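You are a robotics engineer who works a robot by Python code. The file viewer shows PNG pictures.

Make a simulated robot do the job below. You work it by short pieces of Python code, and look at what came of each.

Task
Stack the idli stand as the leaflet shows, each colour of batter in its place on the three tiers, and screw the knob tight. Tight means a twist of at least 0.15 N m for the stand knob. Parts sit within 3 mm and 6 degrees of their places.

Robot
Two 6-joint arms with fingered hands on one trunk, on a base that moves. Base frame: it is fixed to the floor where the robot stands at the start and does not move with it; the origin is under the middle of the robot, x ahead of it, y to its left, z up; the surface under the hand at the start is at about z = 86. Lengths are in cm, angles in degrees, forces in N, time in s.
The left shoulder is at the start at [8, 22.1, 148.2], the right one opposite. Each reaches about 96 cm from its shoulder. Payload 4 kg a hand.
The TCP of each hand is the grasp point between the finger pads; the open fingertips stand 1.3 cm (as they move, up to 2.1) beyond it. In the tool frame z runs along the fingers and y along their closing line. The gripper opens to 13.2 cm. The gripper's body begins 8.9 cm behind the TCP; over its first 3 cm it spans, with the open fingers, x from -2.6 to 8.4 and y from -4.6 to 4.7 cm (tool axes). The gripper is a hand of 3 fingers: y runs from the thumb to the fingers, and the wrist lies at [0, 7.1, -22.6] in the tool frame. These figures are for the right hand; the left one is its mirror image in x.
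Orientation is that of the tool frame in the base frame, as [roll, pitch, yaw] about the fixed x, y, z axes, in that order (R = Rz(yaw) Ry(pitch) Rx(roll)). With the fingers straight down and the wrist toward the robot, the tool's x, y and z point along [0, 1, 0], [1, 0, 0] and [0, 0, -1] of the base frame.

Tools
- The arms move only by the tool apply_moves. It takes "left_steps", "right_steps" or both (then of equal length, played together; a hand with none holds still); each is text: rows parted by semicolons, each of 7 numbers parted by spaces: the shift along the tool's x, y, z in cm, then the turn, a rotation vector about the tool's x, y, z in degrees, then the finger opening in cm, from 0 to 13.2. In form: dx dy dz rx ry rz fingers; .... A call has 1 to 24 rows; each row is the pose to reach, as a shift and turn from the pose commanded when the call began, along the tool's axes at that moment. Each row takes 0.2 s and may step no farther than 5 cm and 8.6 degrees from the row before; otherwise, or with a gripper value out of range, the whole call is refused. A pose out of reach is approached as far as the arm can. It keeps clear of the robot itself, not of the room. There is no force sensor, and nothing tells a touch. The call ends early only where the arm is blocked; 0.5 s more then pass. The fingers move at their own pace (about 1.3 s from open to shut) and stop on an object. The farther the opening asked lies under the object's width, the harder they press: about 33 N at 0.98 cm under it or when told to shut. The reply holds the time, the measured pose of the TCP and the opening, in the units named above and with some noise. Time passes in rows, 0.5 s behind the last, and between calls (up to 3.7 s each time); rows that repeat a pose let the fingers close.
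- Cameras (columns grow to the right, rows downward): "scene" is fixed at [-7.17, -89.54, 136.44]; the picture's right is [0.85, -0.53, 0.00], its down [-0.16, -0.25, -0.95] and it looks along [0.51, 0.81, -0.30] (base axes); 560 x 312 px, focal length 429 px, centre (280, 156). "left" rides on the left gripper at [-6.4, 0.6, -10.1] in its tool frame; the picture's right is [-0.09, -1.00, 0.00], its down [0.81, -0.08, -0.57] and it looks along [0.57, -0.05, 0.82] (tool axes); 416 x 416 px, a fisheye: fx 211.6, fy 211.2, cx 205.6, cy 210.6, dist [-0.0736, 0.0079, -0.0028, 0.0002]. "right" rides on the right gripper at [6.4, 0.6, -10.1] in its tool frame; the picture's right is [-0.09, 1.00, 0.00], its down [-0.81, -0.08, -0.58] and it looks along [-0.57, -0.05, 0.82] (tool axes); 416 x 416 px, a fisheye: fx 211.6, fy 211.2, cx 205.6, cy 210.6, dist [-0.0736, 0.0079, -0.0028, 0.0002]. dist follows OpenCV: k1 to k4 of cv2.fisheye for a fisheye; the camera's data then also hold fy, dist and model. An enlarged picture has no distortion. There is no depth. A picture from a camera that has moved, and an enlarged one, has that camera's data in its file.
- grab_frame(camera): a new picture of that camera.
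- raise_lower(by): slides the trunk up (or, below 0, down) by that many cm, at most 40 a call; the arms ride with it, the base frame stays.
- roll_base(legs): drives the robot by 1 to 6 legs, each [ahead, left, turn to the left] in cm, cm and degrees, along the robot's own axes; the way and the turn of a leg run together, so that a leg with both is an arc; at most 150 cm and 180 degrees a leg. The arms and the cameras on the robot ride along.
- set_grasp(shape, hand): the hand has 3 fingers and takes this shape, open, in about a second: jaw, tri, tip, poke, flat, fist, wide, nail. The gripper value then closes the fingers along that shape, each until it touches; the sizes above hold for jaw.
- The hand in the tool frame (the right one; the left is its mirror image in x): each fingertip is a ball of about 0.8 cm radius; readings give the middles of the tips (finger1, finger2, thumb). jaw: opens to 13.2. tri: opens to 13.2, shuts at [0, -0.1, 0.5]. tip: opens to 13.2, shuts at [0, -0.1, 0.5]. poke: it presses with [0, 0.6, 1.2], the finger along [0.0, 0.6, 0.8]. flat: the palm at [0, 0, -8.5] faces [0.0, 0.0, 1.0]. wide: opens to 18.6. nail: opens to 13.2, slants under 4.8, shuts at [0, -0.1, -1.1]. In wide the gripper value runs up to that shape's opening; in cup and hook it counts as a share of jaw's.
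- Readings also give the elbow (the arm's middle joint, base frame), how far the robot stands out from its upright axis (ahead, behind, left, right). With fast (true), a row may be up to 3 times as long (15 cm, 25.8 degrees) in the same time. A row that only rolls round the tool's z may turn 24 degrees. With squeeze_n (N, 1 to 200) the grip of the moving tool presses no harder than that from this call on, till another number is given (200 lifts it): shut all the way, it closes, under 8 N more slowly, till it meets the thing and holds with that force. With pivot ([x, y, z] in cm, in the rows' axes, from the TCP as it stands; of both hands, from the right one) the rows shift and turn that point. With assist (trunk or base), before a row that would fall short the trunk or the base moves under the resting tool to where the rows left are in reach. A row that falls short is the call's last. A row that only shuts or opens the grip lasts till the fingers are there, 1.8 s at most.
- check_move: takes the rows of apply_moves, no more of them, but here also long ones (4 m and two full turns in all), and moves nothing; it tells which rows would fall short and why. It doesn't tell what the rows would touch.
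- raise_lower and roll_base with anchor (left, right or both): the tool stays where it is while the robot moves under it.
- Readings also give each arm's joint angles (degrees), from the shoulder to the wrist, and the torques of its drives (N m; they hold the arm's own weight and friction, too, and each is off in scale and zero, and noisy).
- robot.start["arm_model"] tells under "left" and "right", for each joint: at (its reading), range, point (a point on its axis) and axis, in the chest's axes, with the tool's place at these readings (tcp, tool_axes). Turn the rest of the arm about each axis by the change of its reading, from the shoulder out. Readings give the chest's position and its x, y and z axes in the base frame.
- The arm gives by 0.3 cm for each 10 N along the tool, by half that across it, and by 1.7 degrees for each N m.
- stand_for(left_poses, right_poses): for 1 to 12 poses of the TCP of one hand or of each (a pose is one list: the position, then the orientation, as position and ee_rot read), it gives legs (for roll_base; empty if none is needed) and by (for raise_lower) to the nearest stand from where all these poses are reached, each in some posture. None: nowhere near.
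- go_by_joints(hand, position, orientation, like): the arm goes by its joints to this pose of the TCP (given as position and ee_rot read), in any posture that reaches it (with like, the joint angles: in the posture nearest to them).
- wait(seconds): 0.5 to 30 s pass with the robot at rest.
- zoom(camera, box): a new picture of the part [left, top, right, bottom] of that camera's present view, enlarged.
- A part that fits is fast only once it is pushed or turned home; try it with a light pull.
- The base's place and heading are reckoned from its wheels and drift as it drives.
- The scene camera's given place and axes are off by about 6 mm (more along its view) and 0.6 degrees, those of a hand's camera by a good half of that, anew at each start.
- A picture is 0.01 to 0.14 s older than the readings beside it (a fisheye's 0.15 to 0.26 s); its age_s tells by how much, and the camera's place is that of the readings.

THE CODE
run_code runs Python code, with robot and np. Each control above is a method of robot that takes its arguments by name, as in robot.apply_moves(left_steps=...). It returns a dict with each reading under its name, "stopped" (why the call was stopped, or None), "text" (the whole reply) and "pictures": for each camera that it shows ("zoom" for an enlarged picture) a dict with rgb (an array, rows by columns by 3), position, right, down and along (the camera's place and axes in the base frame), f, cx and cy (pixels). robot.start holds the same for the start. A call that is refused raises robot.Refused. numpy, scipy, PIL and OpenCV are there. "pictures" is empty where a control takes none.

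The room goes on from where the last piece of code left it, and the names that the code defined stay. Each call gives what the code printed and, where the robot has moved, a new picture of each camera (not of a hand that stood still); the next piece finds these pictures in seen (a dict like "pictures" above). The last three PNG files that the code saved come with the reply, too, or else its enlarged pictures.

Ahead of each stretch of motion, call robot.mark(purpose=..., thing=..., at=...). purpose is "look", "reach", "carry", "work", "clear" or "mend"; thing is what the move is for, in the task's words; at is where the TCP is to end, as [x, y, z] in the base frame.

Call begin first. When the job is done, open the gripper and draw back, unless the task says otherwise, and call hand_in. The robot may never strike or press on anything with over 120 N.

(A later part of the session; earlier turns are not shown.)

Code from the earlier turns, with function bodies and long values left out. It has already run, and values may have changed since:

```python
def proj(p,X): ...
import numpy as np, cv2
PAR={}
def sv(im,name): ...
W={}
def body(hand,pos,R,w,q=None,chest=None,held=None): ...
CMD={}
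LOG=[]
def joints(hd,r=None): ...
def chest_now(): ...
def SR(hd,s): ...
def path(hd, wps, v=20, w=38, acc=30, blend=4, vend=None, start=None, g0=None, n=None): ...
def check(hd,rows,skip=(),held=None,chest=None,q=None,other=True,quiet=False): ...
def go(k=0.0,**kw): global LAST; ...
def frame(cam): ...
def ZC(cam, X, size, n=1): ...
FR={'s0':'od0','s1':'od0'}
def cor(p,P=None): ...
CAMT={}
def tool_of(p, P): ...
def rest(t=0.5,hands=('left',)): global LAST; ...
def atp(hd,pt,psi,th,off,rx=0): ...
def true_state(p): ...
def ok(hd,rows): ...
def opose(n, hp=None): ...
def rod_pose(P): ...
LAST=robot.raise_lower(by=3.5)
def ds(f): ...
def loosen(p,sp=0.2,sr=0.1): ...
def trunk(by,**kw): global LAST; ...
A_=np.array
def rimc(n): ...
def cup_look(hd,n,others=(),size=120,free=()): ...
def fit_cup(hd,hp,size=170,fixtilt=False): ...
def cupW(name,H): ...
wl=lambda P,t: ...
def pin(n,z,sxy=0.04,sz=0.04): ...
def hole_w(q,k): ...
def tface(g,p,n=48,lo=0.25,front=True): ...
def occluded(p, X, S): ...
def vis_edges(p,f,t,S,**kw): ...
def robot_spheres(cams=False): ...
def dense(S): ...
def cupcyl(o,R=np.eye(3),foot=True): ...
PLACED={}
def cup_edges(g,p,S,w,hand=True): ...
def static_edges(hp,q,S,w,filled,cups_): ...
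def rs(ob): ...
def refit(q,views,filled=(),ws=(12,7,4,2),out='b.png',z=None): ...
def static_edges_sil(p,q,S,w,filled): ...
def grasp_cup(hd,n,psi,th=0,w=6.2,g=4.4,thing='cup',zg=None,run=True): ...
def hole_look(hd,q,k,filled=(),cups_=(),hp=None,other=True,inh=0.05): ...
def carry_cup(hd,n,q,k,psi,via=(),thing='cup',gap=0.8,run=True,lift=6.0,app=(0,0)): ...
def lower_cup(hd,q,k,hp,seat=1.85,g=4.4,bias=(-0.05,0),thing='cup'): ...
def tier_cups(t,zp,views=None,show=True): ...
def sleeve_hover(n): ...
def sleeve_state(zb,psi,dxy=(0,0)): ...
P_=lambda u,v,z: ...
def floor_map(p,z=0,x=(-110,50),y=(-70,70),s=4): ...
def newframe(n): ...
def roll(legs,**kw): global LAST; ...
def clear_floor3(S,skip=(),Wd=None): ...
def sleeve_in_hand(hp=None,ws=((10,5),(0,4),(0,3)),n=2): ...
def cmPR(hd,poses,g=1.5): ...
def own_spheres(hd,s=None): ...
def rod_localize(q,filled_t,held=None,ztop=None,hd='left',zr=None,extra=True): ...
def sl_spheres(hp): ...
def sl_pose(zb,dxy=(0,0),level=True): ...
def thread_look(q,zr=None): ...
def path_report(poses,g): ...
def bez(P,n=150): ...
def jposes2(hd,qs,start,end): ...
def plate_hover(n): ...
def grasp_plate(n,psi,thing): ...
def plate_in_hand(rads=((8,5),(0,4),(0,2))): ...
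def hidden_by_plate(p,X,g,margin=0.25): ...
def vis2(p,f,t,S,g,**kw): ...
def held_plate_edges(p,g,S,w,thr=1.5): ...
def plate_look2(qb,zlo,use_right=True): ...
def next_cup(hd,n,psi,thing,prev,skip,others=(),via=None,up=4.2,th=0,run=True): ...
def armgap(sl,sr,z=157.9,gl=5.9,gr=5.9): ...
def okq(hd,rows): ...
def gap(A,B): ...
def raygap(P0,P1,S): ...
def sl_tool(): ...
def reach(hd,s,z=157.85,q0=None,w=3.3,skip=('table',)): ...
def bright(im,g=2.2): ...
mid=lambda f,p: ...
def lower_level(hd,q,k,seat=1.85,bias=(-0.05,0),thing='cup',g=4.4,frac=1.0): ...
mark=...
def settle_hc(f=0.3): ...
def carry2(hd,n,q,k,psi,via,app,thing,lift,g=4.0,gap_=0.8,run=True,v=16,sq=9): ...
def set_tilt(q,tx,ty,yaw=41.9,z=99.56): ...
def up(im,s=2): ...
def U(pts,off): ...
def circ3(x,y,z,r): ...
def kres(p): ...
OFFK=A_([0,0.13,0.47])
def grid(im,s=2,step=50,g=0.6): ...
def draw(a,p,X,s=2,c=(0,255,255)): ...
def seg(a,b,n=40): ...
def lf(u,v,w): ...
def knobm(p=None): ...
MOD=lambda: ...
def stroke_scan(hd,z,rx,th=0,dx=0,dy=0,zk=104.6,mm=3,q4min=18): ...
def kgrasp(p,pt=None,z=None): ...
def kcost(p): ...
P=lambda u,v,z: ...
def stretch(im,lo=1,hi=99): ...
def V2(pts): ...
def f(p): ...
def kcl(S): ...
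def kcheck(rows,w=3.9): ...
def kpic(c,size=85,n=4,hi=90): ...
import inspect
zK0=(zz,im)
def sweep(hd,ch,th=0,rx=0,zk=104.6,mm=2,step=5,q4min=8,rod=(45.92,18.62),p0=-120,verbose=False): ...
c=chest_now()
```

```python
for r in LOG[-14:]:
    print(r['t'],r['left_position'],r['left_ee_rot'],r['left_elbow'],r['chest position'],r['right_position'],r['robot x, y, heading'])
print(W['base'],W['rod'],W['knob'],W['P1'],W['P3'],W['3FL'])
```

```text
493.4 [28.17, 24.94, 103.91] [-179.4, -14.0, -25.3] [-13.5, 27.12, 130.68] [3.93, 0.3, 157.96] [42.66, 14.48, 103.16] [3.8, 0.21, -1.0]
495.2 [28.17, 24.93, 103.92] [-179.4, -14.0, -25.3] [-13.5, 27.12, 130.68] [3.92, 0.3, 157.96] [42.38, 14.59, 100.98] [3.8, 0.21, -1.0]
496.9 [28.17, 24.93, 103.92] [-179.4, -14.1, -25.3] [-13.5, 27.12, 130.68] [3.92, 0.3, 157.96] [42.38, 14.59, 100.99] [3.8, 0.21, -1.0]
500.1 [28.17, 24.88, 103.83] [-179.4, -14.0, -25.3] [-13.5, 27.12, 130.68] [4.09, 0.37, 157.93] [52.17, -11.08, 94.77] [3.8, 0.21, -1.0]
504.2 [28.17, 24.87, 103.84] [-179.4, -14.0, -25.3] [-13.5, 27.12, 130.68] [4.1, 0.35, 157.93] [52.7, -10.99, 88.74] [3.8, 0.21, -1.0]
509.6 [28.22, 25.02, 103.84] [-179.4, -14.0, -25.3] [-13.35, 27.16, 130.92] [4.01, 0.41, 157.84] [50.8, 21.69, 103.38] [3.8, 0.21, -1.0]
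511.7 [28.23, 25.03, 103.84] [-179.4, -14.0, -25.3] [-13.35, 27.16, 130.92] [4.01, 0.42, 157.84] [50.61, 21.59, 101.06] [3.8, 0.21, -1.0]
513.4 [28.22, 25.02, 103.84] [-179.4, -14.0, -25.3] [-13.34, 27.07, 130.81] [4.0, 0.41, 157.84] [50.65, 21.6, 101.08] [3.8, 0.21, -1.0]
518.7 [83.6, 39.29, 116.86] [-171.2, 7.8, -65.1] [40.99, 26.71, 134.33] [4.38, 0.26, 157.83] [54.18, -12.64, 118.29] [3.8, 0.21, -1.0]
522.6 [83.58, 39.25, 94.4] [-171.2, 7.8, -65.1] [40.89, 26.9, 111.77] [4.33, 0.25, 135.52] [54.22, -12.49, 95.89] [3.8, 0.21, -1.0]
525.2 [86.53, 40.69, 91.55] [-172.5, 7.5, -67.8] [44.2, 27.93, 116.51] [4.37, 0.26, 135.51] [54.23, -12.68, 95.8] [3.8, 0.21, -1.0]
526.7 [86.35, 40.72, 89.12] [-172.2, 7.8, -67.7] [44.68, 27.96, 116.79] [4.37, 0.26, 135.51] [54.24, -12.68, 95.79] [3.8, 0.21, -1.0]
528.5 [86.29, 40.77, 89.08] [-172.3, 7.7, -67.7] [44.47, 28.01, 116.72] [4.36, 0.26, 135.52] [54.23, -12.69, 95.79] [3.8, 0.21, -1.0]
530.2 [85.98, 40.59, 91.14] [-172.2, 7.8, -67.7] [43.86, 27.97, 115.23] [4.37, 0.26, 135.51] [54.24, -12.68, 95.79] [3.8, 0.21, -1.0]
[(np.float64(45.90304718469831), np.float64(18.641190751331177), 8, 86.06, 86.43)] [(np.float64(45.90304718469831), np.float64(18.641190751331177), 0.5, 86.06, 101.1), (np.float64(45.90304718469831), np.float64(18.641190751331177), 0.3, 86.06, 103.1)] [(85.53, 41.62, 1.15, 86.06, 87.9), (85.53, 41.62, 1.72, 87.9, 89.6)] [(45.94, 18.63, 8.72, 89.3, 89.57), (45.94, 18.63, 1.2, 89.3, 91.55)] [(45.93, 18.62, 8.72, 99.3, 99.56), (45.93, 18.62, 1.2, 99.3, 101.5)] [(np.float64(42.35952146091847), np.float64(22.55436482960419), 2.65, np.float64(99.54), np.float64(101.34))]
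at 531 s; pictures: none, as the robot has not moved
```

```python
S=CMD['left'].copy()
for dz in (0,2,5,10,15,20,23):
    s=S.copy(); s[2]+=dz
    print(dz,kcheck(np.array([np.r_[s,2.73],np.r_[s,2.73]]),2.73) if dz<6 else '', end=' ')
    B=body('left',s[:3],SR('left',s),2.73,joints('left'),chest_now()+[0,0,dz]); print(kcl(B))
cH=chest_now()+[0,0,23.0]
for rx,th in ((7.5,-7.5),(0,0),(-5,0)):
    print(rx,th,sweep('left',cH,th=th,rx=rx,step=2,zk=105.5), sweep('left',cH-[22,0,0],th=th,rx=rx,step=2,zk=105.5))
```

```text
7.53,  7.93,  8.17,  8.57,  8.81,  9.21,  9.45,  9.85, 10.09, 10.48,  1.19,  3.77,  5.17,
       11.53, 11.84,  7.12,  7.85,  8.61, 20.06, 19.04, 18.02, 17.  , 12.53,  6.89, 17.42, 11.48, 13.83, 13.54, 12.55, 11.56, 10.57]), array([ 2.16,  1.87,  1.58,  1.2 ,  1.28,  1.71,  2.26,  2.63,  2.9 ,  4.35,  4.06,  3.84,  3.58,  3.65,  3.91,  4.22,  4.55,  4.78,  4.87,  4.84,
        4.81,  4.77,  4.87,  4.97,  4.87,  4.55,  4.12,  4.39,  4.4 ,  4.19,  4.51,  4.33,  4.92,  4.77,  5.58,  5.46,  6.42,  3.03,  3.  ,  2.79,
        3.16,  2.99,  3.7 ,  3.57,  4.51,  4.42,  5.5 ,  1.71,  1.6 ,  1.39,  1.86,  1.71,  2.6 ,  2.51,  3.61,  3.56,  4.76,  9.46,  8.5 ,  7.33,
        2.83,  3.79,  3.88,  5.92,  8.06, 64.82, 58.79, 52.83, 46.95, 40.63, 11.85, 39.72, 10.1 , 30.18, 26.98, 23.07, 19.17, 15.26]))
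2 (np.float64(1.19), np.float64(1.61)) (array([ 8.16,  8.46,  8.76,  8.92,  9.26,  9.6 ,  9.84,  9.93,  9.91,  5.99,  6.29,  6.59,  6.74,  7.08,  7.42,  7.66,  7.75,  7.74,  5.23,  5.25,
        5.28,  5.28,  5.17,  5.06,  4.75,  5.28,  5.72,  5.  ,  5.39,  5.64,  6.03,  6.28,  6.67,  6.91,  7.31,  7.55,  7.95,  6.27,  6.66,  6.9 ,
        7.3 ,  7.54,  7.94,  8.18,  8.58,  8.82,  9.22,  7.53,  7.93,  8.17,  8.57,  8.81,  9.21,  9.45,  9.85, 10.09, 10.48,  1.19,  3.77,  5.17,
       11.53, 11.84,  7.12,  7.85,  8.61, 20.06, 19.04, 18.02, 17.  , 12.53,  6.89, 17.42, 11.48, 13.83, 13.54, 12.55, 11.56, 10.57]), array([ 2.16,  1.87,  1.7 ,  1.61,  1.98,  2.57,  3.18,  3.56,  3.84,  4.37,  4.18,  4.1 ,  3.99,  4.22,  4.6 ,  5.  ,  5.35,  5.6 ,  4.87,  4.84,
        4.81,  4.77,  4.87,  4.97,  4.87,  4.55,  4.12,  4.66,  4.87,  4.67,  5.15,  4.99,  5.69,  5.56,  6.44,  6.33,  7.34,  3.26,  3.49,  3.3 ,
        3.86,  3.71,  4.54,  4.42,  5.42,  5.34,  6.45,  1.87,  2.12,  1.94,  2.65,  2.53,  3.51,  3.44,  4.57,  4.53,  5.73, 10.06,  9.17,  8.04,
        3.8 ,  4.76,  4.83,  6.89,  9.03, 66.2 , 60.13, 54.11, 48.15, 41.74, 12.99, 40.83, 11.09, 31.16, 27.96, 24.07, 20.17, 16.29]))
5 (np.float64(1.19), np.float64(2.28)) (array([ 8.16,  8.46,  8.76,  8.92,  9.26,  9.6 ,  9.84,  9.93,  9.91,  5.99,  6.29,  6.59,  6.74,  7.08,  7.42,  7.66,  7.75,  7.74,  5.23,  5.25,
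        5.28,  5.28,  5.17,  5.06,  4.75,  5.28,  5.72,  5.  ,  5.39,  5.64,  6.03,  6.28,  6.67,  6.91,  7.31,  7.55,  7.95,  6.27,  6.66,  6.9 ,
        7.3 ,  7.54,  7.94,  8.18,  8.58,  8.82,  9.22,  7.53,  7.93,  8.17,  8.57,  8.81,  9.21,  9.45,  9.85, 10.09, 10.48,  1.19,  3.77,  5.17,
       11.53, 11.84,  7.12,  7.85,  8.61, 20.06, 19.04, 18.02, 17.  , 12.53,  6.89, 17.42, 11.48, 13.83, 13.54, 12.55, 11.56, 10.57]), array([ 2.28,  2.28,  2.46,  2.64,  3.23,  3.93,  4.6 ,  4.98,  5.26,  4.67,  4.68,  4.79,  4.85,  5.26,  5.77,  6.27,  6.63,  6.89,  4.87,  4.84,
        4.81,  4.77,  4.87,  4.97,  4.87,  4.55,  4.18,  5.32,  5.76,  5.59,  6.25,  6.1 ,  6.93,  6.81,  7.77,  7.68,  8.72,  3.93,  4.45,  4.29,
        5.05,  4.92,  5.86,  5.76,  6.82,  6.75,  7.88,  2.56,  3.19,  3.05,  3.95,  3.85,  4.92,  4.86,  6.01,  5.98,  7.19, 11.05, 10.26,  9.19,
        5.25,  6.22,  6.25,  8.35, 10.63, 68.35, 62.22, 56.12, 50.08, 43.54, 15.05, 42.65, 12.95, 32.81, 29.65, 25.79, 21.96, 18.15]))
10  (array([ 8.16,  8.46,  8.76,  8.92,  9.26,  9.6 ,  9.84,  9.93,  9.91,  5.99,  6.29,  6.59,  6.74,  7.08,  7.42,  7.66,  7.75,  7.74,  5.23,  5.25,
        5.28,  5.28,  5.17,  5.06,  4.75,  5.28,  5.72,  5.  ,  5.39,  5.64,  6.03,  6.28,  6.67,  6.91,  7.31,  7.55,  7.95,  6.27,  6.66,  6.9 ,
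        7.3 ,  7.54,  7.94,  8.18,  8.58,  8.82,  9.22,  7.53,  7.93,  8.17,  8.57,  8.81,  9.21,  9.45,  9.85, 10.09, 10.48,  1.19,  3.77,  5.17,
       11.53, 11.84,  7.12,  7.85,  8.61, 20.06, 19.04, 18.02, 17.  , 12.53,  6.89, 17.42, 11.48, 13.83, 13.54, 12.55, 11.56, 10.57]), array([ 3.61,  3.97,  4.42,  4.79,  5.51,  6.28,  6.99,  7.38,  7.66,  5.88,  6.14,  6.46,  6.7 ,  7.27,  7.91,  8.5 ,  8.86,  9.14,  4.89,  4.88,
        4.88,  4.87,  4.96,  5.06,  4.95,  4.92,  5.02,  6.88,  7.64,  7.44,  8.32,  8.17,  9.14,  9.02, 10.06,  9.98, 11.07,  5.61,  6.44,  6.28,
        7.23,  7.11,  8.16,  8.07,  9.18,  9.12, 10.28,  4.4 ,  5.33,  5.2 ,  6.25,  6.17,  7.3 ,  7.25,  8.43,  8.39,  9.61, 12.87, 12.23, 11.26,
        7.68,  8.64,  9.08, 11.7 , 14.34, 72.12, 65.92, 59.73, 53.57, 46.89, 19.15, 46.  , 16.87, 36.02, 32.95, 29.22, 25.54, 21.92]))
15  (array([ 8.16,  8.46,  8.76,  8.92,  9.26,  9.6 ,  9.84,  9.93,  9.91,  5.99,  6.29,  6.59,  6.74,  7.08,  7.42,  7.66,  7.75,  7.74,  5.23,  5.25,
        5.28,  5.28,  5.17,  5.06,  4.75,  5.28,  5.72,  5.  ,  5.39,  5.64,  6.03,  6.28,  6.67,  6.91,  7.31,  7.55,  7.95,  6.27,  6.66,  6.9 ,
        7.3 ,  7.54,  7.94,  8.18,  8.58,  8.82,  9.22,  7.53,  7.93,  8.17,  8.57,  8.81,  9.21,  9.45,  9.85, 10.09, 10.48,  1.19,  3.77,  5.17,
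       11.53, 11.84,  7.12,  7.85,  8.61, 20.06, 19.04, 18.02, 17.  , 12.53,  6.89, 17.42, 11.48, 13.83, 13.54, 12.55, 11.56, 10.57]), array([ 5.61,  6.11,  6.66,  7.09,  7.87,  8.67,  9.4 ,  9.78, 10.07,  7.63,  8.03,  8.47,  8.8 ,  9.46, 10.16, 10.8 , 11.18, 11.45,  5.53,  5.61,
        5.69,  5.76,  5.83,  5.9 ,  5.77,  6.13,  6.6 ,  9.45, 11.16, 10.08, 11.8 , 10.83, 12.55, 11.68, 13.39, 12.62, 14.31,  8.3 , 10.13,  9.01,
       10.84,  9.84, 11.65, 10.78, 12.56, 11.79, 13.53,  7.23,  9.19,  8.04,  9.97,  8.96, 10.85,  9.98, 11.82, 11.07, 12.85, 15.47, 15.2 , 14.36,
       10.57, 12.08, 13.26, 16.08, 18.82, 76.1 , 69.85, 63.6 , 57.36, 50.58, 23.76, 49.72, 21.4 , 39.69, 36.76, 33.17, 29.66, 26.25]))
20  (array([ 8.16,  8.46,  8.76,  8.92,  9.26,  9.6 ,  9.84,  9.93,  9.91,  5.99,  6.29,  6.59,  6.74,  7.08,  7.42,  7.66,  7.75,  7.74,  5.23,  5.25,
        5.28,  5.28,  5.17,  5.06,  4.75,  5.28,  5.72,  5.  ,  5.39,  5.64,  6.03,  6.28,  6.67,  6.91,  7.31,  7.55,  7.95,  6.27,  6.66,  6.9 ,
        7.3 ,  7.54,  7.94,  8.18,  8.58,  8.82,  9.22,  7.53,  7.93,  8.17,  8.57,  8.81,  9.21,  9.45,  9.85, 10.09, 10.48,  1.19,  3.77,  5.17,
       11.53, 11.84,  7.12,  7.85,  8.61, 20.06, 19.04, 18.02, 17.  , 12.53,  6.89, 17.42, 11.48, 13.83, 13.54, 12.55, 11.56, 10.57]), array([ 7.83,  8.39,  8.99,  9.45, 10.25, 11.1 , 11.93, 12.61, 13.33,  9.65, 10.13, 10.64, 11.02, 11.74, 12.52, 13.3 , 13.97, 14.68,  6.91,  7.04,
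        7.17,  7.3 ,  7.45,  7.7 ,  7.83,  8.89, 10.02, 13.67, 15.8 , 14.25, 16.38, 14.92, 17.05, 15.68, 17.79, 16.52, 18.6 , 12.7 , 14.92, 13.33,
       15.54, 14.05, 16.24, 14.86, 17.02, 15.74, 17.87, 11.82, 14.13, 12.49, 14.78, 13.27, 15.52, 14.12, 16.34, 15.05, 17.23, 19.25, 19.28, 18.58,
       14.86, 16.64, 18.08, 20.94, 23.69, 80.26, 73.97, 67.69, 61.41, 54.56, 28.66, 53.72, 26.27, 43.73, 40.92, 37.49, 34.15, 30.93]))
23  (array([ 8.16,  8.46,  8.76,  8.92,  9.26,  9.6 ,  9.84,  9.93,  9.91,  5.99,  6.29,  6.59,  6.74,  7.08,  7.42,  7.66,  7.75,  7.74,  5.23,  5.25,
        5.28,  5.28,  5.17,  5.06,  4.75,  5.28,  5.72,  5.  ,  5.39,  5.64,  6.03,  6.28,  6.67,  6.91,  7.31,  7.55,  7.95,  6.27,  6.66,  6.9 ,
        7.3 ,  7.54,  7.94,  8.18,  8.58,  8.82,  9.22,  7.53,  7.93,  8.17,  8.57,  8.81,  9.21,  9.45,  9.85, 10.09, 10.48,  1.19,  3.77,  5.17,
       11.53, 11.84,  7.12,  7.85,  8.61, 20.06, 19.04, 18.02, 17.  , 12.53,  6.89, 17.42, 11.48, 13.83, 13.54, 12.55, 11.56, 10.57]), array([ 9.2 ,  9.81, 10.46, 11.  , 11.98, 13.03, 14.03, 14.95, 15.87, 10.95, 11.49, 12.07, 12.54, 13.45, 14.43, 15.36, 16.26, 17.16,  8.01,  8.28,
        8.63,  9.02,  9.4 ,  9.86, 10.17, 11.46, 12.76, 16.55, 18.81, 17.1 , 19.36, 17.74, 19.98, 18.45, 20.68, 19.22, 21.43, 15.67, 17.99, 16.26,
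       18.57, 16.92, 19.23, 17.67, 19.95, 18.48, 20.74, 14.86, 17.25, 15.48, 17.86, 16.19, 18.55, 16.97, 19.3 , 17.82, 20.12, 21.85, 22.02, 21.4 ,
       17.76, 19.61, 21.13, 23.98, 26.72, 82.83, 76.53, 70.23, 63.94, 57.06, 31.69, 56.23, 29.3 , 46.29, 43.56, 40.22, 36.97, 33.85]))
7.5 -7.5 ((-182, 'j7'), (-104, 'j6')) ((-176, 'j7'), (-66, 'j6'))
0 0 ((-178, 'j7'), (-96, 'j6')) ((-174, 'j7'), (-68, 'j6'))
-5 0 ((-176, 'j7'), (-94, 'j6')) ((-174, 'j7'), (-66, 'j6'))
at 531 s; pictures: none, as the robot has not moved
```

```python
s=CMD['left'].copy(); s[2]+=22.8
mark('carry','stand knob',s)
r=trunk(22.8)
print(LAST['left_grip_width'])
W.pop('knob',None)
sA=atp('left',[45.92,18.62,110.0],-108,-7.5,OFFK,7.5)
s0=CMD['left'].copy()
m1=s0.copy(); m1[:3]+=[-7,-2.5,0.5]; m1[3]+=4
rows=path('left',[(m1,2.0,6,14),(sA,2.0,0,18)],acc=20); rows[:,6]=2.0
print(len(rows)); print(rows.round(1)[::3])
check('left',rows,held=(2.73,1.8))
print(kcheck(rows,2.73))
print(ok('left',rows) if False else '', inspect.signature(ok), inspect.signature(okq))
```

```text
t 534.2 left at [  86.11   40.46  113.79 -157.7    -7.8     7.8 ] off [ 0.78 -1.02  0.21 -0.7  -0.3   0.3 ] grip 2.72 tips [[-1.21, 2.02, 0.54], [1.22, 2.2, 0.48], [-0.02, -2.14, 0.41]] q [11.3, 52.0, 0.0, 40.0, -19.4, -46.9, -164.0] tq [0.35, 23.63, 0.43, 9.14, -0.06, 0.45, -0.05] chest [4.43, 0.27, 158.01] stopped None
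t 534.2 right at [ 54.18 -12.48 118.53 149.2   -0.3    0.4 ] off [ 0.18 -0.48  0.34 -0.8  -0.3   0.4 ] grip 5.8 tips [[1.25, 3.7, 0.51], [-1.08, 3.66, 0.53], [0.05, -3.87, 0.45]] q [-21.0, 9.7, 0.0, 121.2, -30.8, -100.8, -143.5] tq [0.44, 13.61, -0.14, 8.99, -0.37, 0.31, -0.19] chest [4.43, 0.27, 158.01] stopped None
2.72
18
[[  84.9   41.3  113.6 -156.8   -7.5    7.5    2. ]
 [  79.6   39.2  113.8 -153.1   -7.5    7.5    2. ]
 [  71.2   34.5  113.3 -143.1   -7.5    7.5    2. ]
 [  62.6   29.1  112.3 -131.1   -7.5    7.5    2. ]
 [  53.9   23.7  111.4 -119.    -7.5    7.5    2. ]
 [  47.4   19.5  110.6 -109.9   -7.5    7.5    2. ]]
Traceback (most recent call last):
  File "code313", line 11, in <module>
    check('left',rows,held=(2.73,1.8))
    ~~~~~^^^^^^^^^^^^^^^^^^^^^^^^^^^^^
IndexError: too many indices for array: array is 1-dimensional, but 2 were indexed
at 534 s; pictures: scene, right, left
```

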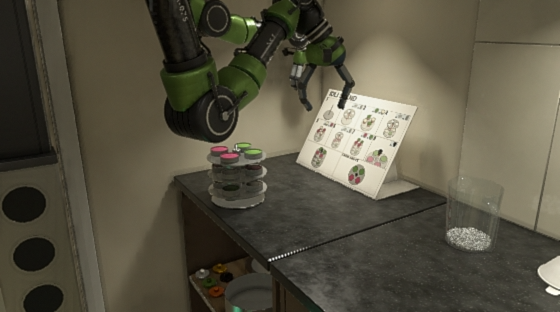

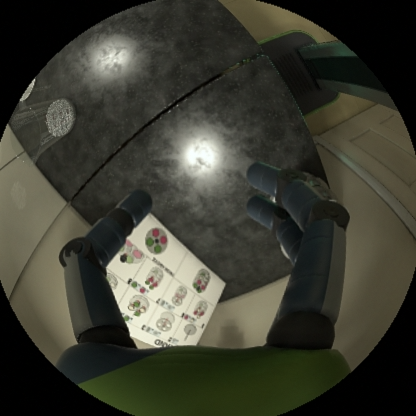

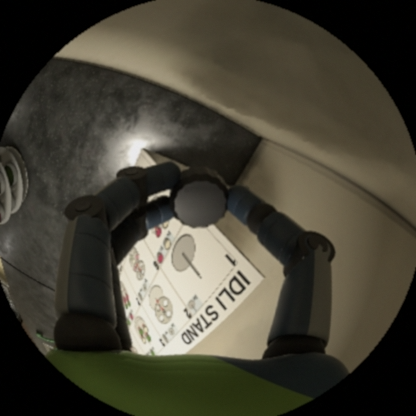

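```python
HK=(2.73,np.array([[0,0,0.2,1.9],[0,0,-1.3,1.3]]))
check('left',rows,held=HK)
print(kcheck(rows,2.73))
print(ds(ok)); print(ds(okq))
zz,im=kpic(CMD['left'][:3]+SR('left',CMD['left'])@A_([0,0.1,0.1]),size=110)
sv(np.hstack([zK0[1],im]),'k.png')
```

```text
left 18 rows; ik err 0.01; joint margin -0.2 (17.0, 'j6') dq/row 9 q [ -23.   -0.  116.  -53. -115. -113.] [('lwall', (0.73, 0.0)), ('held-rod', (4.09, 17.0)), ('held-lwall', (4.67, 0.0)), ('held-P3', (5.69, 17.0)), ('rod', (5.92, 16.5))]
(np.float64(1.37), np.float64(7.99))
robot check_move () hd '_steps' + fmt + NULL hd, rows None 24 () () 'text' =t t startswith + NULL|self 'every' () print + NULL t () RuntimeError + NULL 'not in reach' ()
io StringIO () =b contextlib redirect_stdout b () ok + NULL hd, rows () None None None () RuntimeError
at 534 s; pictures: k.png
```

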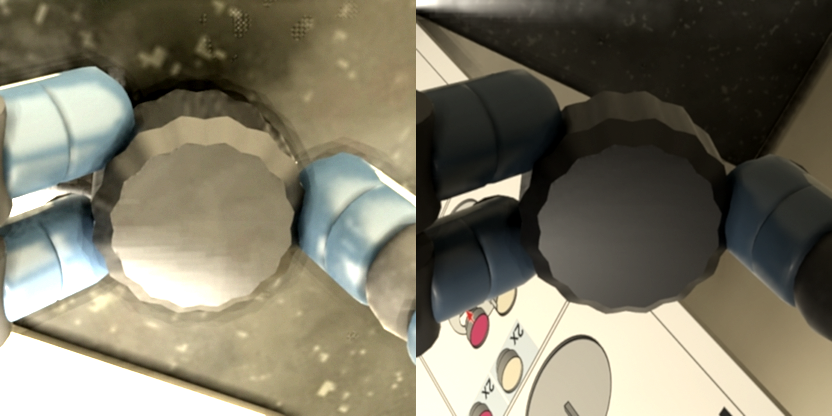

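```python
zK1=(zz,im); SK1=CMD['left'].copy()
sA=atp('left',[45.92,18.62,110.5],-116,-7.5,OFFK,7.5)
rows=path('left',[(m1,2.0,6,14),(sA,2.0,0,18)],acc=20); rows[:,6]=2.0
check('left',rows,held=HK); ok('left',rows)
mark('carry','stand knob',sA)
r=go(left=rows); rest(0.5)
hpA=frame('left')
zz,im=kpic([45.92,18.62,106.5],size=190,hi=98); sv(up(im,2),'k.png'); zKA=(zz,im)
zs=ZC('scene',A_([45.92,18.62,106.0]),60,4); sv(up(zs['rgb'],2),'s.png')
```

```text
left 18 rows; ik err 0.01; joint margin 4.4 (17.0, 'j6') dq/row 9 q [ -23.   -2.  118.  -52. -111. -118.] [('lwall', (0.73, 0.0)), ('held-rod', (4.59, 17.0)), ('held-lwall', (4.67, 0.0)), ('held-P3', (6.19, 17.0)), ('rod', (6.39, 16.5))]
t 538.3 left at [  46.41   18.33  111.13 -116.6    -7.6     7.8 ] off [ 0.4  -0.32  0.15 -0.6  -0.1   0.3 ] grip 2.73 tips [[-1.21, 2.02, 0.54], [1.22, 2.2, 0.48], [-0.02, -2.14, 0.41]] q [-23.0, -1.8, 0.0, 118.6, -52.5, -110.4, -118.4] tq [0.29, 8.55, 0.56, 7.43, -0.41, 0.08, -0.07] chest [4.14, 0.24, 158.08] stopped None
t 538.8 left at [  46.37   18.3   111.17 -116.7    -7.7     7.8 ] off [ 0.36 -0.35  0.19 -0.7  -0.2   0.3 ] grip 2.73 tips [[-1.21, 2.02, 0.54], [1.22, 2.2, 0.48], [-0.02, -2.14, 0.41]] q [-23.1, -1.8, 0.0, 118.7, -52.5, -110.4, -118.4] tq [-0.11, 7.88, 0.55, 7.51, -0.5, 0.17, -0.03] chest [4.13, 0.24, 158.08] stopped None
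at 539 s; pictures: scene, left, k.png, s.png
```

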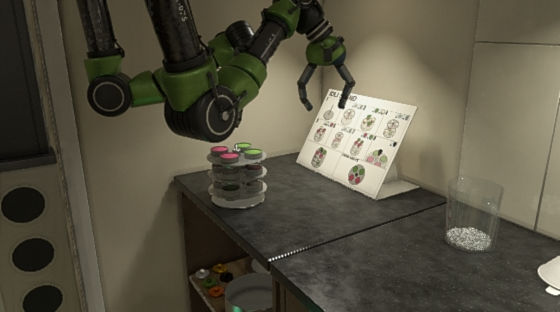

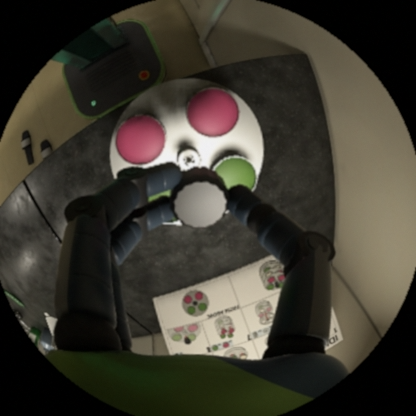

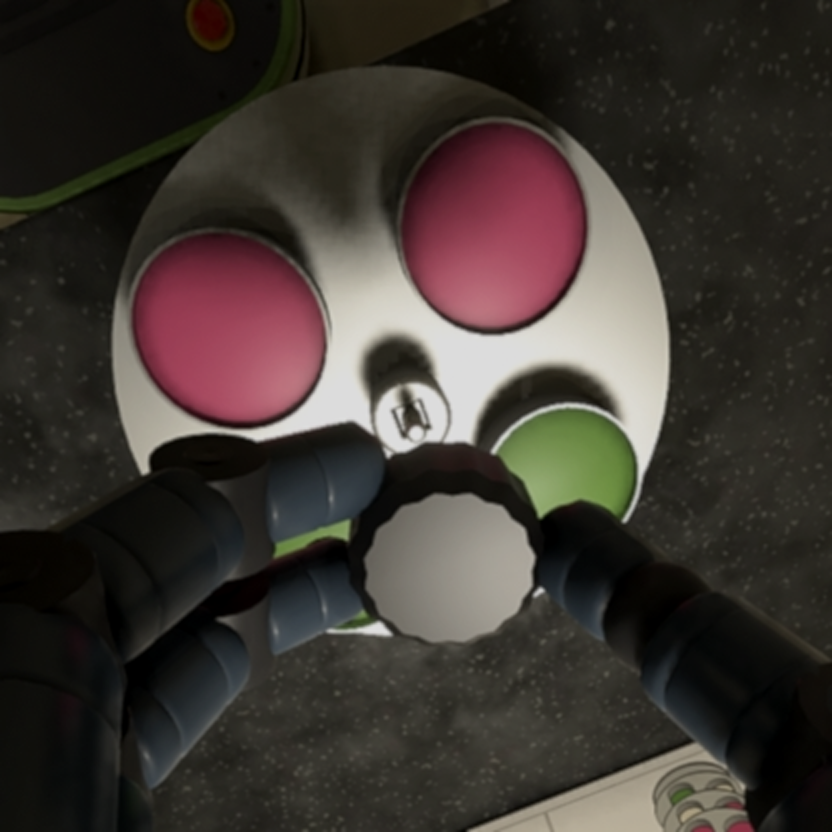

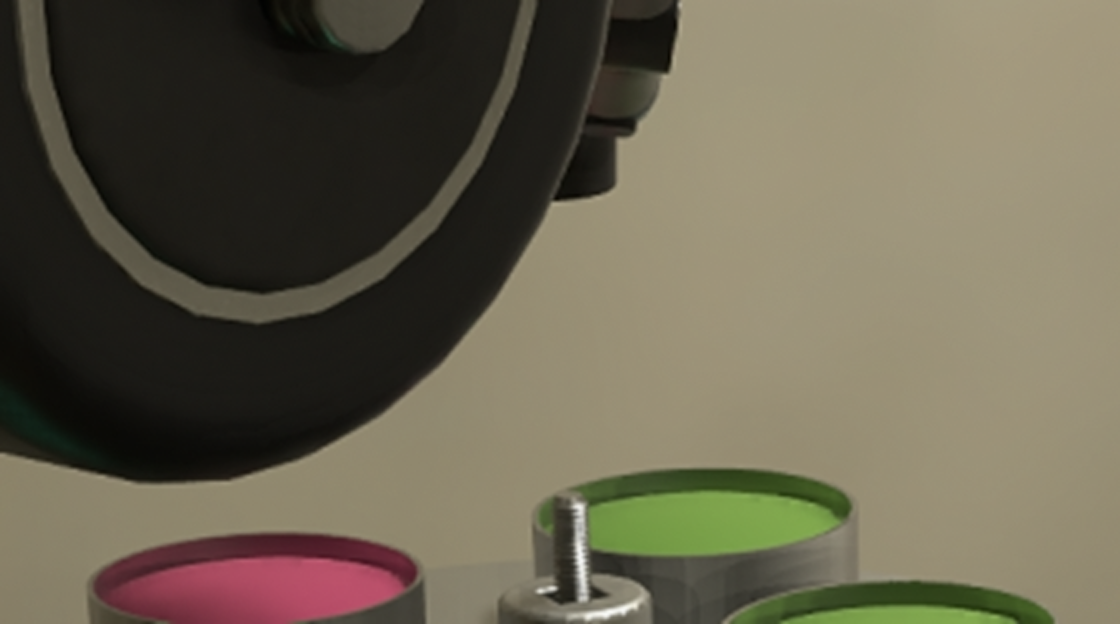

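```python
zk,imk=kpic([45.95,18.65,110.7],size=80,n=6,hi=75)
g=(np.clip(zk['rgb'].astype(float)/255,0,1)**0.5*255).astype(np.uint8)
sv(up(g,3),'k.png')
zst=ZC('left',A_([45.92,18.62,102.3]),50,6); sv(up(zst['rgb'],2),'st.png')
sv(up((np.clip(zK1[0]['rgb'].astype(float)/255,0,1)**0.5*255).astype(np.uint8),3),'k1.png')
print(ds(rod_localize))
```

```text
frame + NULL hd () =hp loosen + NULL hp 0.2 0.15 () =s 'pr' =a range + NULL 3 () =i 0.0 PAR s '_' + a + str + NULL i () + opose + NULL q () =gq, gq PAR () 0 2 =zq zr zq 2.3 + 100.9 =zr ZC + NULL hd np r_ XY + NULL 'R' () zr 1 1.5 - 110 2 () =z (6, 4, 3) =w own_spheres + NULL hd tool_of + NULL hp PAR () () =S =_ held np r_ S, held hp () =S np concatenate + NULL|self PLACED values + NULL|self () v =v cupcyl + NULL v False ('foot',) () =v () =Sc A_ + NULL np arange + NULL|self zq 2 + 103 0.4 () zz =zz PAR 'Rx' PAR 'Ry' zz 0.5 =zz () =Sr vis_edges + NULL hp oplate + NULL gq () 0 sil_t + NULL gq, hp (0, 0) 8.7 False 120 () np r_ S Sc Sr max + NULL 2 w 2 // () 3 ('w', 'thr') () =ob extra 'AB' =n n W ob plate_curves + NULL n () c_ =c_ vis_edges + NULL hp c_ T np r_ S Sc Sr 2 4 ('w', 'thr') () =c_ += =ob ('p2', 'g3', 'p4', 'c3', 'p1', 'c2', 'g2', 'p3') =n n W ob append + NULL|self vis_edges + NULL hp rimc + NULL n () T S 2 'ridge' 1.5 0.7 ('w', 'mode', 'thr', 'sm') () () rod_sil + NULL z () k =k vis_edges + NULL z rod_edge + NULL k zr () () np linspace + NULL|self 0 1 24 () S, w 2 ('w', 'thr') () =oz =k oz (1, -1) sd =sd vis_edges + NULL z osil + NULL rod_pose z 'rst' 101.35 102.8 sd () np linspace + NULL|self 0 1 10 () S, w 2 ('w', 'thr') () =sd += =oz ob o =o o o =ob =o oz o =o o o =oz =o solve + NULL ob oz + s '_' + False ('only', 'verbose') () print + NULL 'static' rs + NULL ob () 'rod' rs + NULL oz () 'shot' np round + NULL|self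 'pr' a i =a range + NULL 3 () =i PAR s '_' + a + str + NULL i () + =i =a 2 () () hp, z ob oz =v =zz =c_ =k =sd =o =o =i =a
at 539 s; pictures: k.png, st.png, k1.png
```

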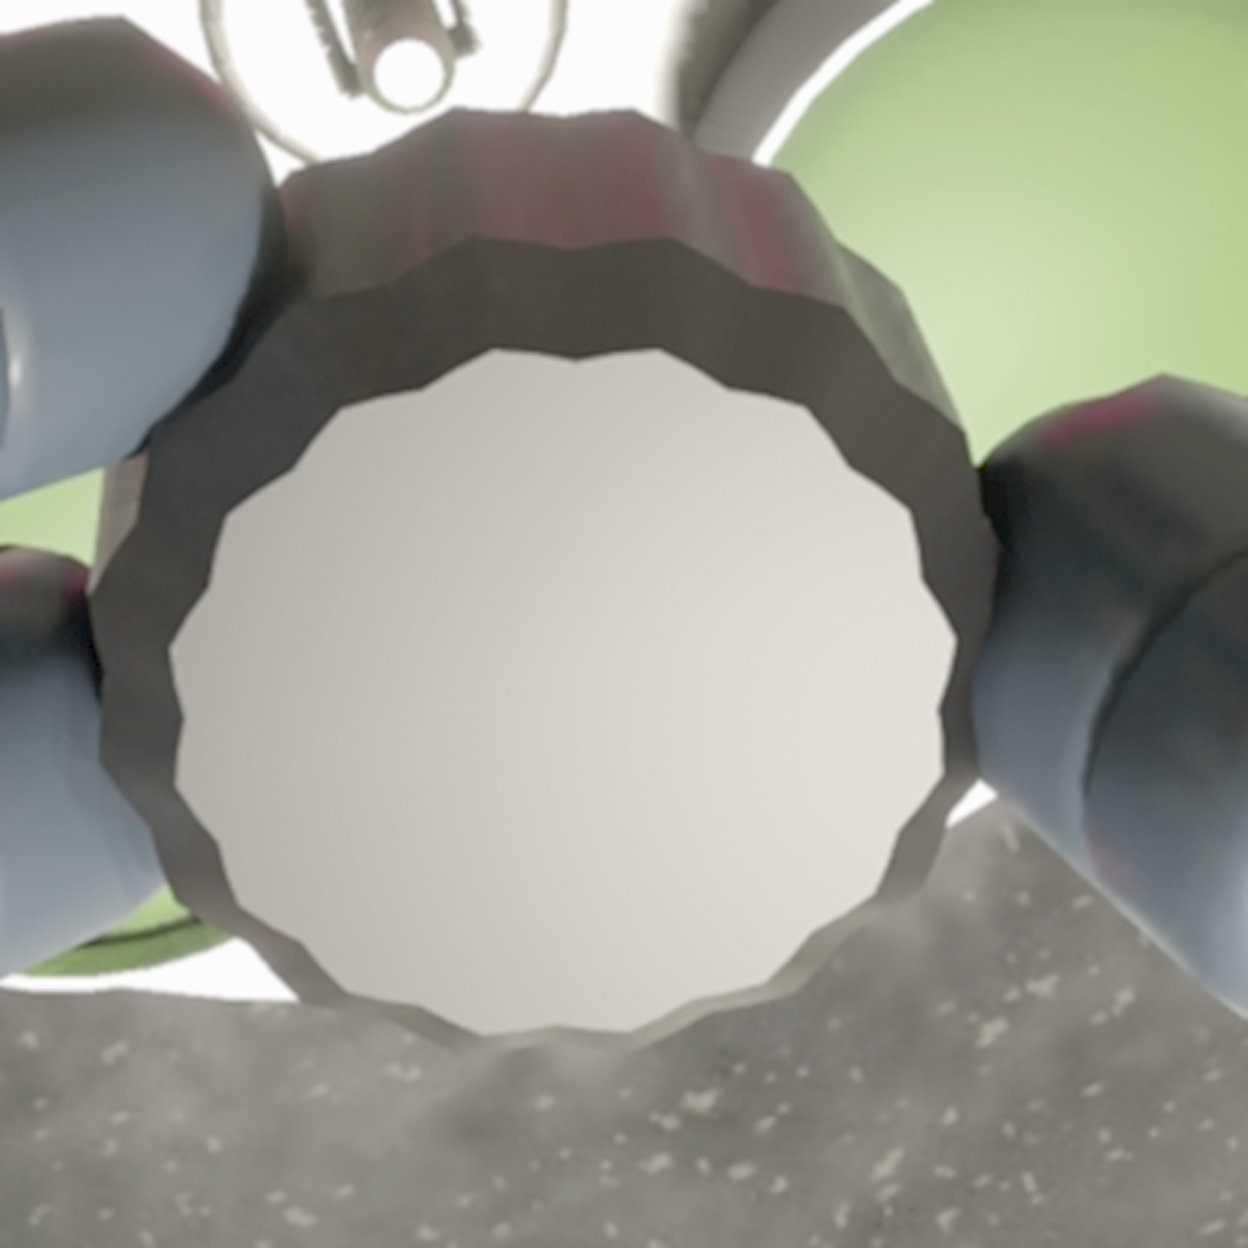

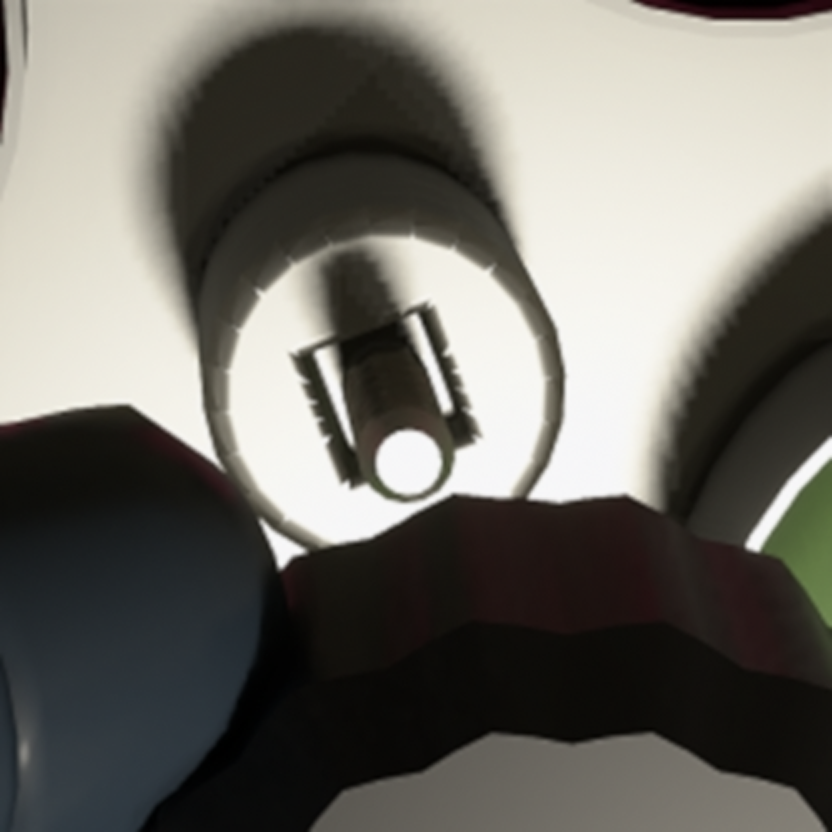

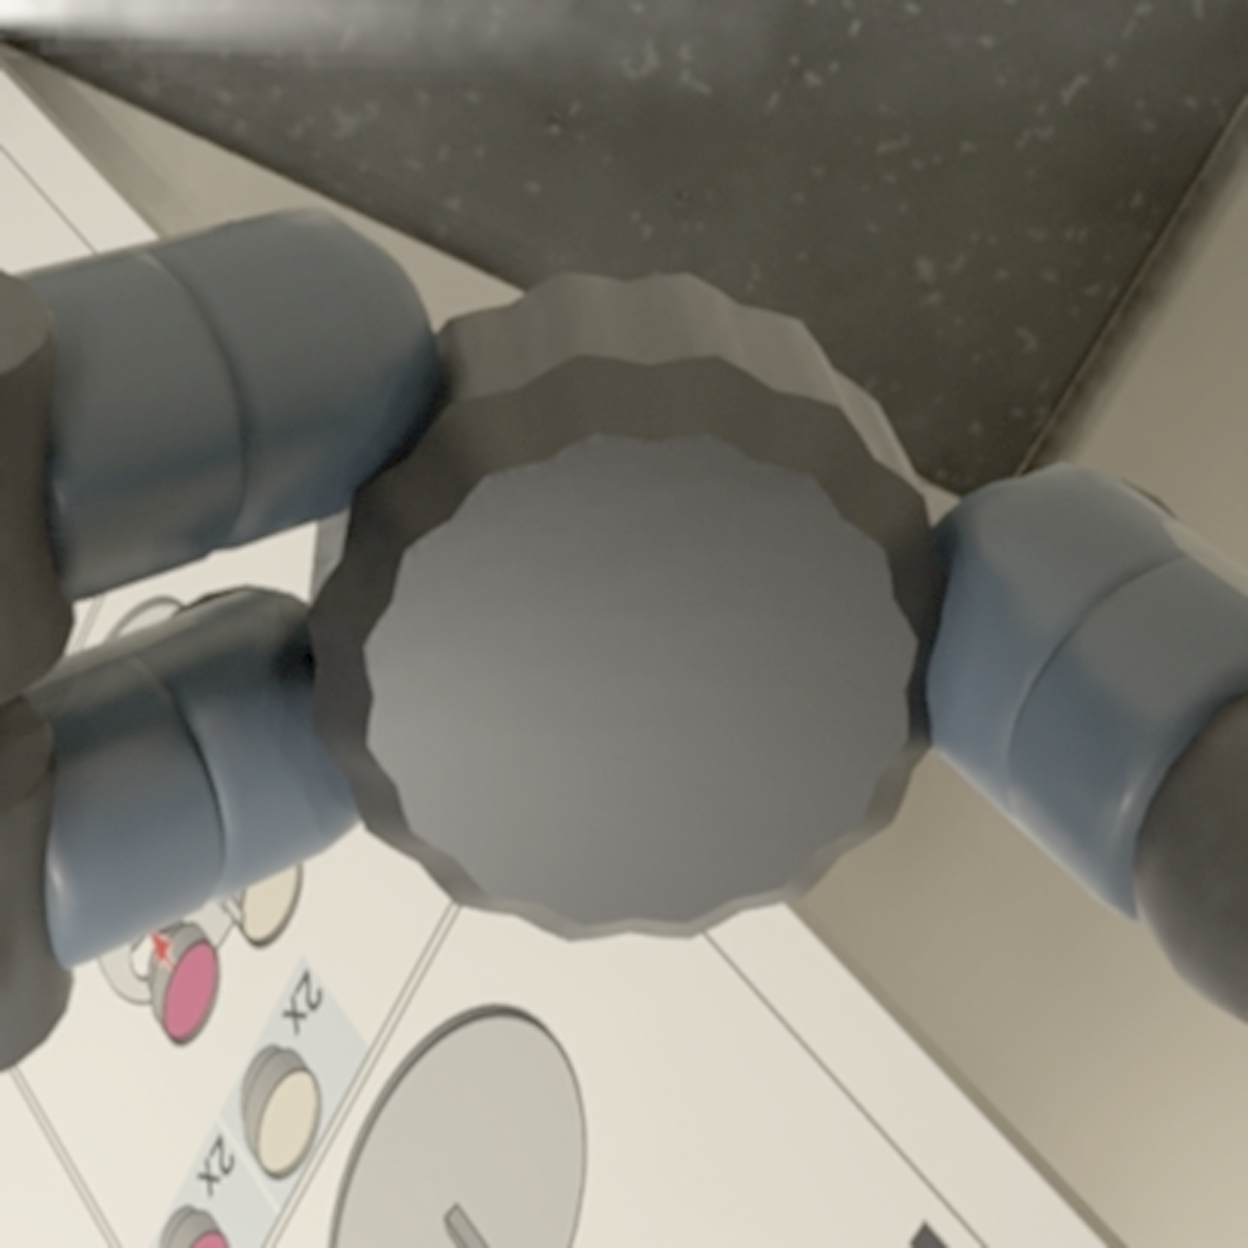

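```python
from scipy.optimize import least_squares
from scipy.spatial.transform import Rotation as Rot
TP=A_([(493,349),(661,349),(807,406),(910,510),(957,639),(944,772),(879,892),(769,982),(630,1031),(484,1035),(346,992),(238,904),(174,784),(170,650),(225,516),(341,408)],)
TV=A_([(577,360),(726,386),(850,466),(922,580),(938,708),(899,833),(815,937),(695,1000),(557,1024),(419,1005),(300,943),(219,844),(184,719),(210,585),(291,468),(422,388)])
CP={0:(474,237),1:(671,237),2:(843,307),3:(965,434),6:(922,884),8:(630,1049),9:(464,1052),10:(301,1000),11:(176,897),12:(99,755),13:(90,595),14:(152,430)}
BP={0:(455,108),1:(636,110),2:(790,173),3:(903,288),15:(288,176)}
def held_s(hp):
    S=CMD['left']; return np.array([[S[0],S[1],S[2]-0.3,2.1]])
print([k for k in PAR if not k[0].islower() or k.startswith('P')][:80])
try:
    res=rod_localize('P3',3,held=held_s,zr=101.0)
    hpA,zA,obA,ozA=res
    print(true_state(hpA).round(2), CMD['left'].round(2))
except Exception as e:
    import traceback; traceback.print_exc()
```

```text
['Rp', 'Hh', 'Ax', 'Ay', 'Aa', 'Bx', 'By', 'Ba', 'Cx', 'Cy', 'Ca', 'S1x', 'S1y', 'S2x', 'S2y', 'S3x', 'S3y', 'Rx', 'Ry', 'Rb', 'Ra', 'Hs', 'T1BLx', 'T1BLy', 'T1BLz', 'T1FLx', 'T1FLy', 'T1FLz', 'T1FRx', 'T1FRy', 'T1FRz', 'T1BRx', 'T1BRy', 'T1BRz']
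Traceback (most recent call last):
  File "code317", line 11, in <module>
    res=rod_localize('P3',3,held=held_s,zr=101.0)
  File "code166", line 11, in rod_localize
    gq=opose(q); zq=gq(PAR)[0][2]
                    ~~^^^^^
  File "<string>", line 10, in g
KeyError: 'P3x'
at 539 s; pictures: none, as the robot has not moved
```

```python
print(list(PAR.keys())[:0], sorted(set(k[:-1] for k in PAR if not k.startswith('s') and len(k)<9))[:150])
print(list(PLACED.keys())); print({k:round(PAR[k],3) for k in ['Rp','Hh','Rx','Ry','Rb','Ra','Hs']})
print(ds(opose)); print(ds(rod_pose)); print(ds(true_state)); print(ds(tool_of))
```

```text
[] ['A', 'B', 'C', 'H', 'R', 'S1', 'S2', 'S3', 'T1BL', 'T1BR', 'T1FL', 'T1FR', 'c1', 'c2', 'c3', 'c4', 'd', 'fs', 'g1', 'g2', 'g3', 'g4', 'hc', 'hfoo', 'hp', 'hs', 'hste', 'left_p', 'left_r', 'od0', 'od2', 'od3', 'od4', 'od5', 'p1', 'p2', 'p3', 'p4', 'q1', 'q2', 'q3', 'r', 'rc', 'rfoo', 'rhu', 'right_p', 'right_r', 'rou', 'rs', 'rthum', 'rti', 'z', 'zs', 'zto']
['1BL', '1BR', '1FR', '1FL', '2FL', '2BR', '2FR', '2BL', '3FL', '3BR', '3FR', '3BL']
{'Rp': np.float64(8.683), 'Hh': np.float64(1.908), 'Rx': np.float64(45.909), 'Ry': np.float64(18.61), 'Rb': np.float64(7.916), 'Ra': np.float64(-3.001), 'Hs': np.float64(2.791)}
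hp n <code object g at 0x5585e5bb9320, file "<string>", line 9> =g g
np array + NULL|self P 'Rx' P 'Ry' P 'zsh' () np eye + NULL|self 3 ()
tool_of + NULL p PAR () =pos, R np r_ pos eul + NULL p 'cam' R CMD p 'cam' 3 ()
p 'cam' =c range + NULL 3 () i =i, c '_p' i =i range + NULL 3 () i =i, c '_r' i =i + k =k, k 0.0 =k =Z0 P Z0 <code object V at 0x7fcd781ff5a0, file "<string>", line 5> 'V' () =V cor + NULL p, V () () =q np array + NULL|self q 'right' q 'down' q 'along' () T CAMT c 1 T @ =Rt q 'position' Rt CAMT c 0 @ - Rt =i =i =k
at 539 s; pictures: none, as the robot has not moved
```

```python
print({k:round(v,2) for k,v in PAR.items() if k.startswith('q3')})
try:
    hpA,zA,obA,ozA=rod_localize('q3',3,held=held_s,zr=101.0)
    print(true_state(hpA).round(2), CMD['left'].round(2))
    a=up(hpA['rgb'],3).copy()
    draw(a,cor(hpA),circ3(PAR['q3x'],PAR['q3y'],99.55,PAR['Rp']),3)
    draw(a,cor(hpA),circ3(PAR['Rx'],PAR['Ry'],101.45,1.0)[::3],3)
    sv(a[150:800,250:900],'a.png')
    b=up(zA['rgb'],2).copy()
    draw(b,cor(zA),circ3(PAR['Rx'],PAR['Ry'],103.08,0.22)[::4],2,(255,0,0)); draw(b,cor(zA),circ3(PAR['q3x'],PAR['q3y'],101.45,1.05)[::2],2,(255,0,0))
    sv(b,'b.png')
except Exception as e:
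    import traceback; traceback.print_exc()
```

```text
{'q3x': np.float64(45.91), 'q3y': np.float64(18.61), 'q3z': np.float64(99.55), 'q3u': np.float64(0.02), 'q3v': np.float64(0.29), 'q3w': np.float64(-0.15)}
Traceback (most recent call last):
  File "code319", line 3, in <module>
    hpA,zA,obA,ozA=rod_localize('q3',3,held=held_s,zr=101.0)
                   ~~~~~~~~~~~~^^^^^^^^^^^^^^^^^^^^^^^^^^^^^
  File "code166", line 13, in rod_localize
    z=ZC(hd,np.r_[XY('R'),zr[1]-1.5],110,2)
                          ~~^^^
TypeError: 'float' object is not subscriptable
at 539 s; pictures: none, as the robot has not moved
```

```python
try:
    hpA,zA,obA,ozA=rod_localize('q3',3,held=held_s,zr=(102.9,103.0),extra=False)
    print(true_state(hpA).round(2), CMD['left'].round(2))
    a=up(hpA['rgb'],3).copy()
    draw(a,cor(hpA),circ3(PAR['q3x'],PAR['q3y'],99.55,PAR['Rp']),3)
    draw(a,cor(hpA),circ3(PAR['Rx'],PAR['Ry'],101.45,1.0)[::3],3)
    sv(a[150:800,250:900],'a.png')
    b=up(zA['rgb'],2).copy()
    draw(b,cor(zA),circ3(PAR['Rx'],PAR['Ry'],103.08,0.22)[::4],2,(255,0,0)); draw(b,cor(zA),circ3(PAR['q3x'],PAR['q3y'],101.45,1.05)[::2],2,(255,0,0))
    sv(b,'b.png')
except Exception as e:
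    import traceback; traceback.print_exc()
```

```text
static [(1.57, 34)] rod [(1.06, 24), (1.16, 24)] shot [-0.22 -0.9   0.3  -0.17  0.4   0.19]
[  45.09   18.74  110.39 -116.01   -7.48    8.03] [  46.01   18.65  110.98 -116.     -7.5     7.5 ]
at 539 s; pictures: a.png, b.png
```

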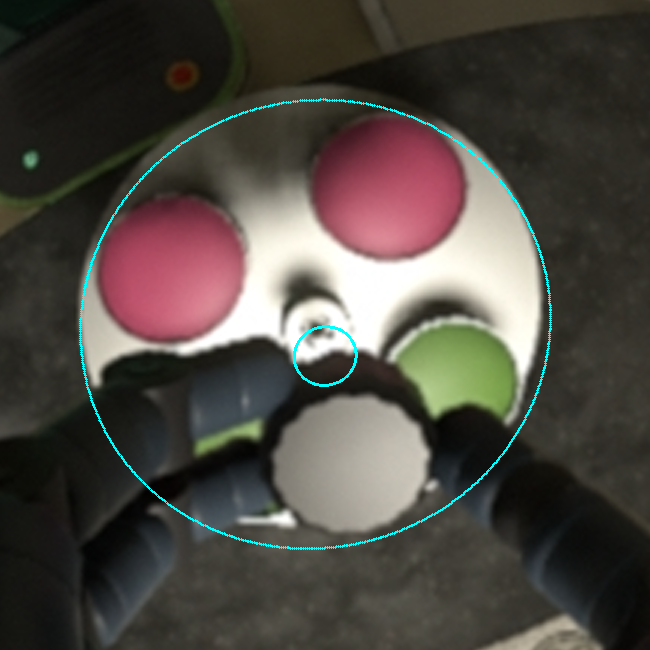

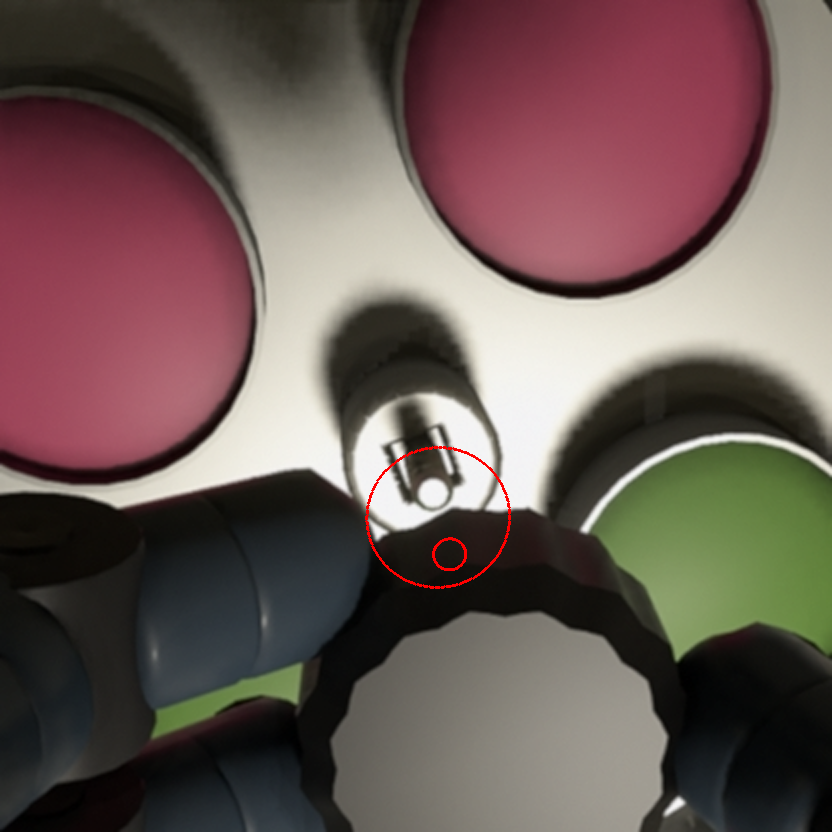

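```python
hp=frame('left')
for p in (hp,zk,zst,zKA[0]):
    print(np.round(p['position'],2),np.round(p['along'],3),np.round(p['right'],3),round(p['f'],1),round(p['cx'],1),round(p['cy'],1),p['shot'], np.round(p['R0'][:,2],3), p.get('model'))
print(ds(ZC)); print(ds(proj)); print({k:round(v,3) for k,v in PAR.items() if k.startswith('left_')}); print(FR.get(hp['shot']), CAMT['left'])
```

```text
[ 40.85  18.75 121.83] [ 0.48 -0.06 -0.87] [0.38 0.91 0.14] 211.6 205.6 210.6 s190 [ 0.48 -0.06 -0.87] fisheye
[ 40.85  18.75 121.83] [ 0.48 -0.06 -0.87] [0.38 0.91 0.14] 1058.1 212.7 260.0 s190 [ 0.48 -0.06 -0.87] None
[ 40.85  18.75 121.83] [ 0.48 -0.06 -0.87] [0.38 0.91 0.14] 1551.8 316.7 576.6 s190 [ 0.48 -0.06 -0.87] None
[ 40.85  18.75 121.83] [ 0.48 -0.06 -0.87] [0.38 0.91 0.14] 345.1 233.1 293.6 s190 [ 0.48 -0.06 -0.87] None
frame + NULL cam () =p proj + NULL cor + NULL p () np array + NULL|self X float () () =u, p 'rgb' shape None 2 =H, Wd size 2 / =a, a H * Wd / =b np clip + NULL|self u, a b Wd, a - H, b - () =u ZT + NULL cam, u 0 a - u 1 b - u 0 a + u 1 b + n ()
np asarray + NULL|self X float () =X, X p 'position' - camR + NULL p () @ =c p get + NULL|self 'model' () 'fisheye' bool(==) np hypot + NULL|self c (Ellipsis, 0) c (Ellipsis, 1) () =r np arctan2 + NULL|self r, c (Ellipsis, 2) () =th, p 'dist' =k th 1 k 0 th 2 ** * + k 1 th 4 ** * + k 2 th 6 ** * + k 3 th 8 ** * + * =td td np maximum + NULL|self r 1e-09 () / =s np stack + NULL|self p 'f' c (Ellipsis, 0) * s * p 'cx' + p 'fy' c (Ellipsis, 1) * s * p 'cy' + -1 () np stack + NULL|self p 'f' c (Ellipsis, 0) * c (Ellipsis, 2) / p 'cx' + p 'f' c (Ellipsis, 1) * c (Ellipsis, 2) / p 'cy' + -1 ()
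{'left_p0': np.float64(0.134), 'left_r0': np.float64(-0.184), 'left_p1': np.float64(-0.046), 'left_r1': np.float64(0.184), 'left_p2': np.float64(0.147), 'left_r2': np.float64(-0.109)}
od5 (array([ -6.4 ,   0.59, -10.15]), array([[-0.09,  0.81,  0.57],
       [-1.  , -0.07, -0.05],
       [-0.  , -0.57,  0.82]]))
at 539 s; pictures: none, as the robot has not moved
```

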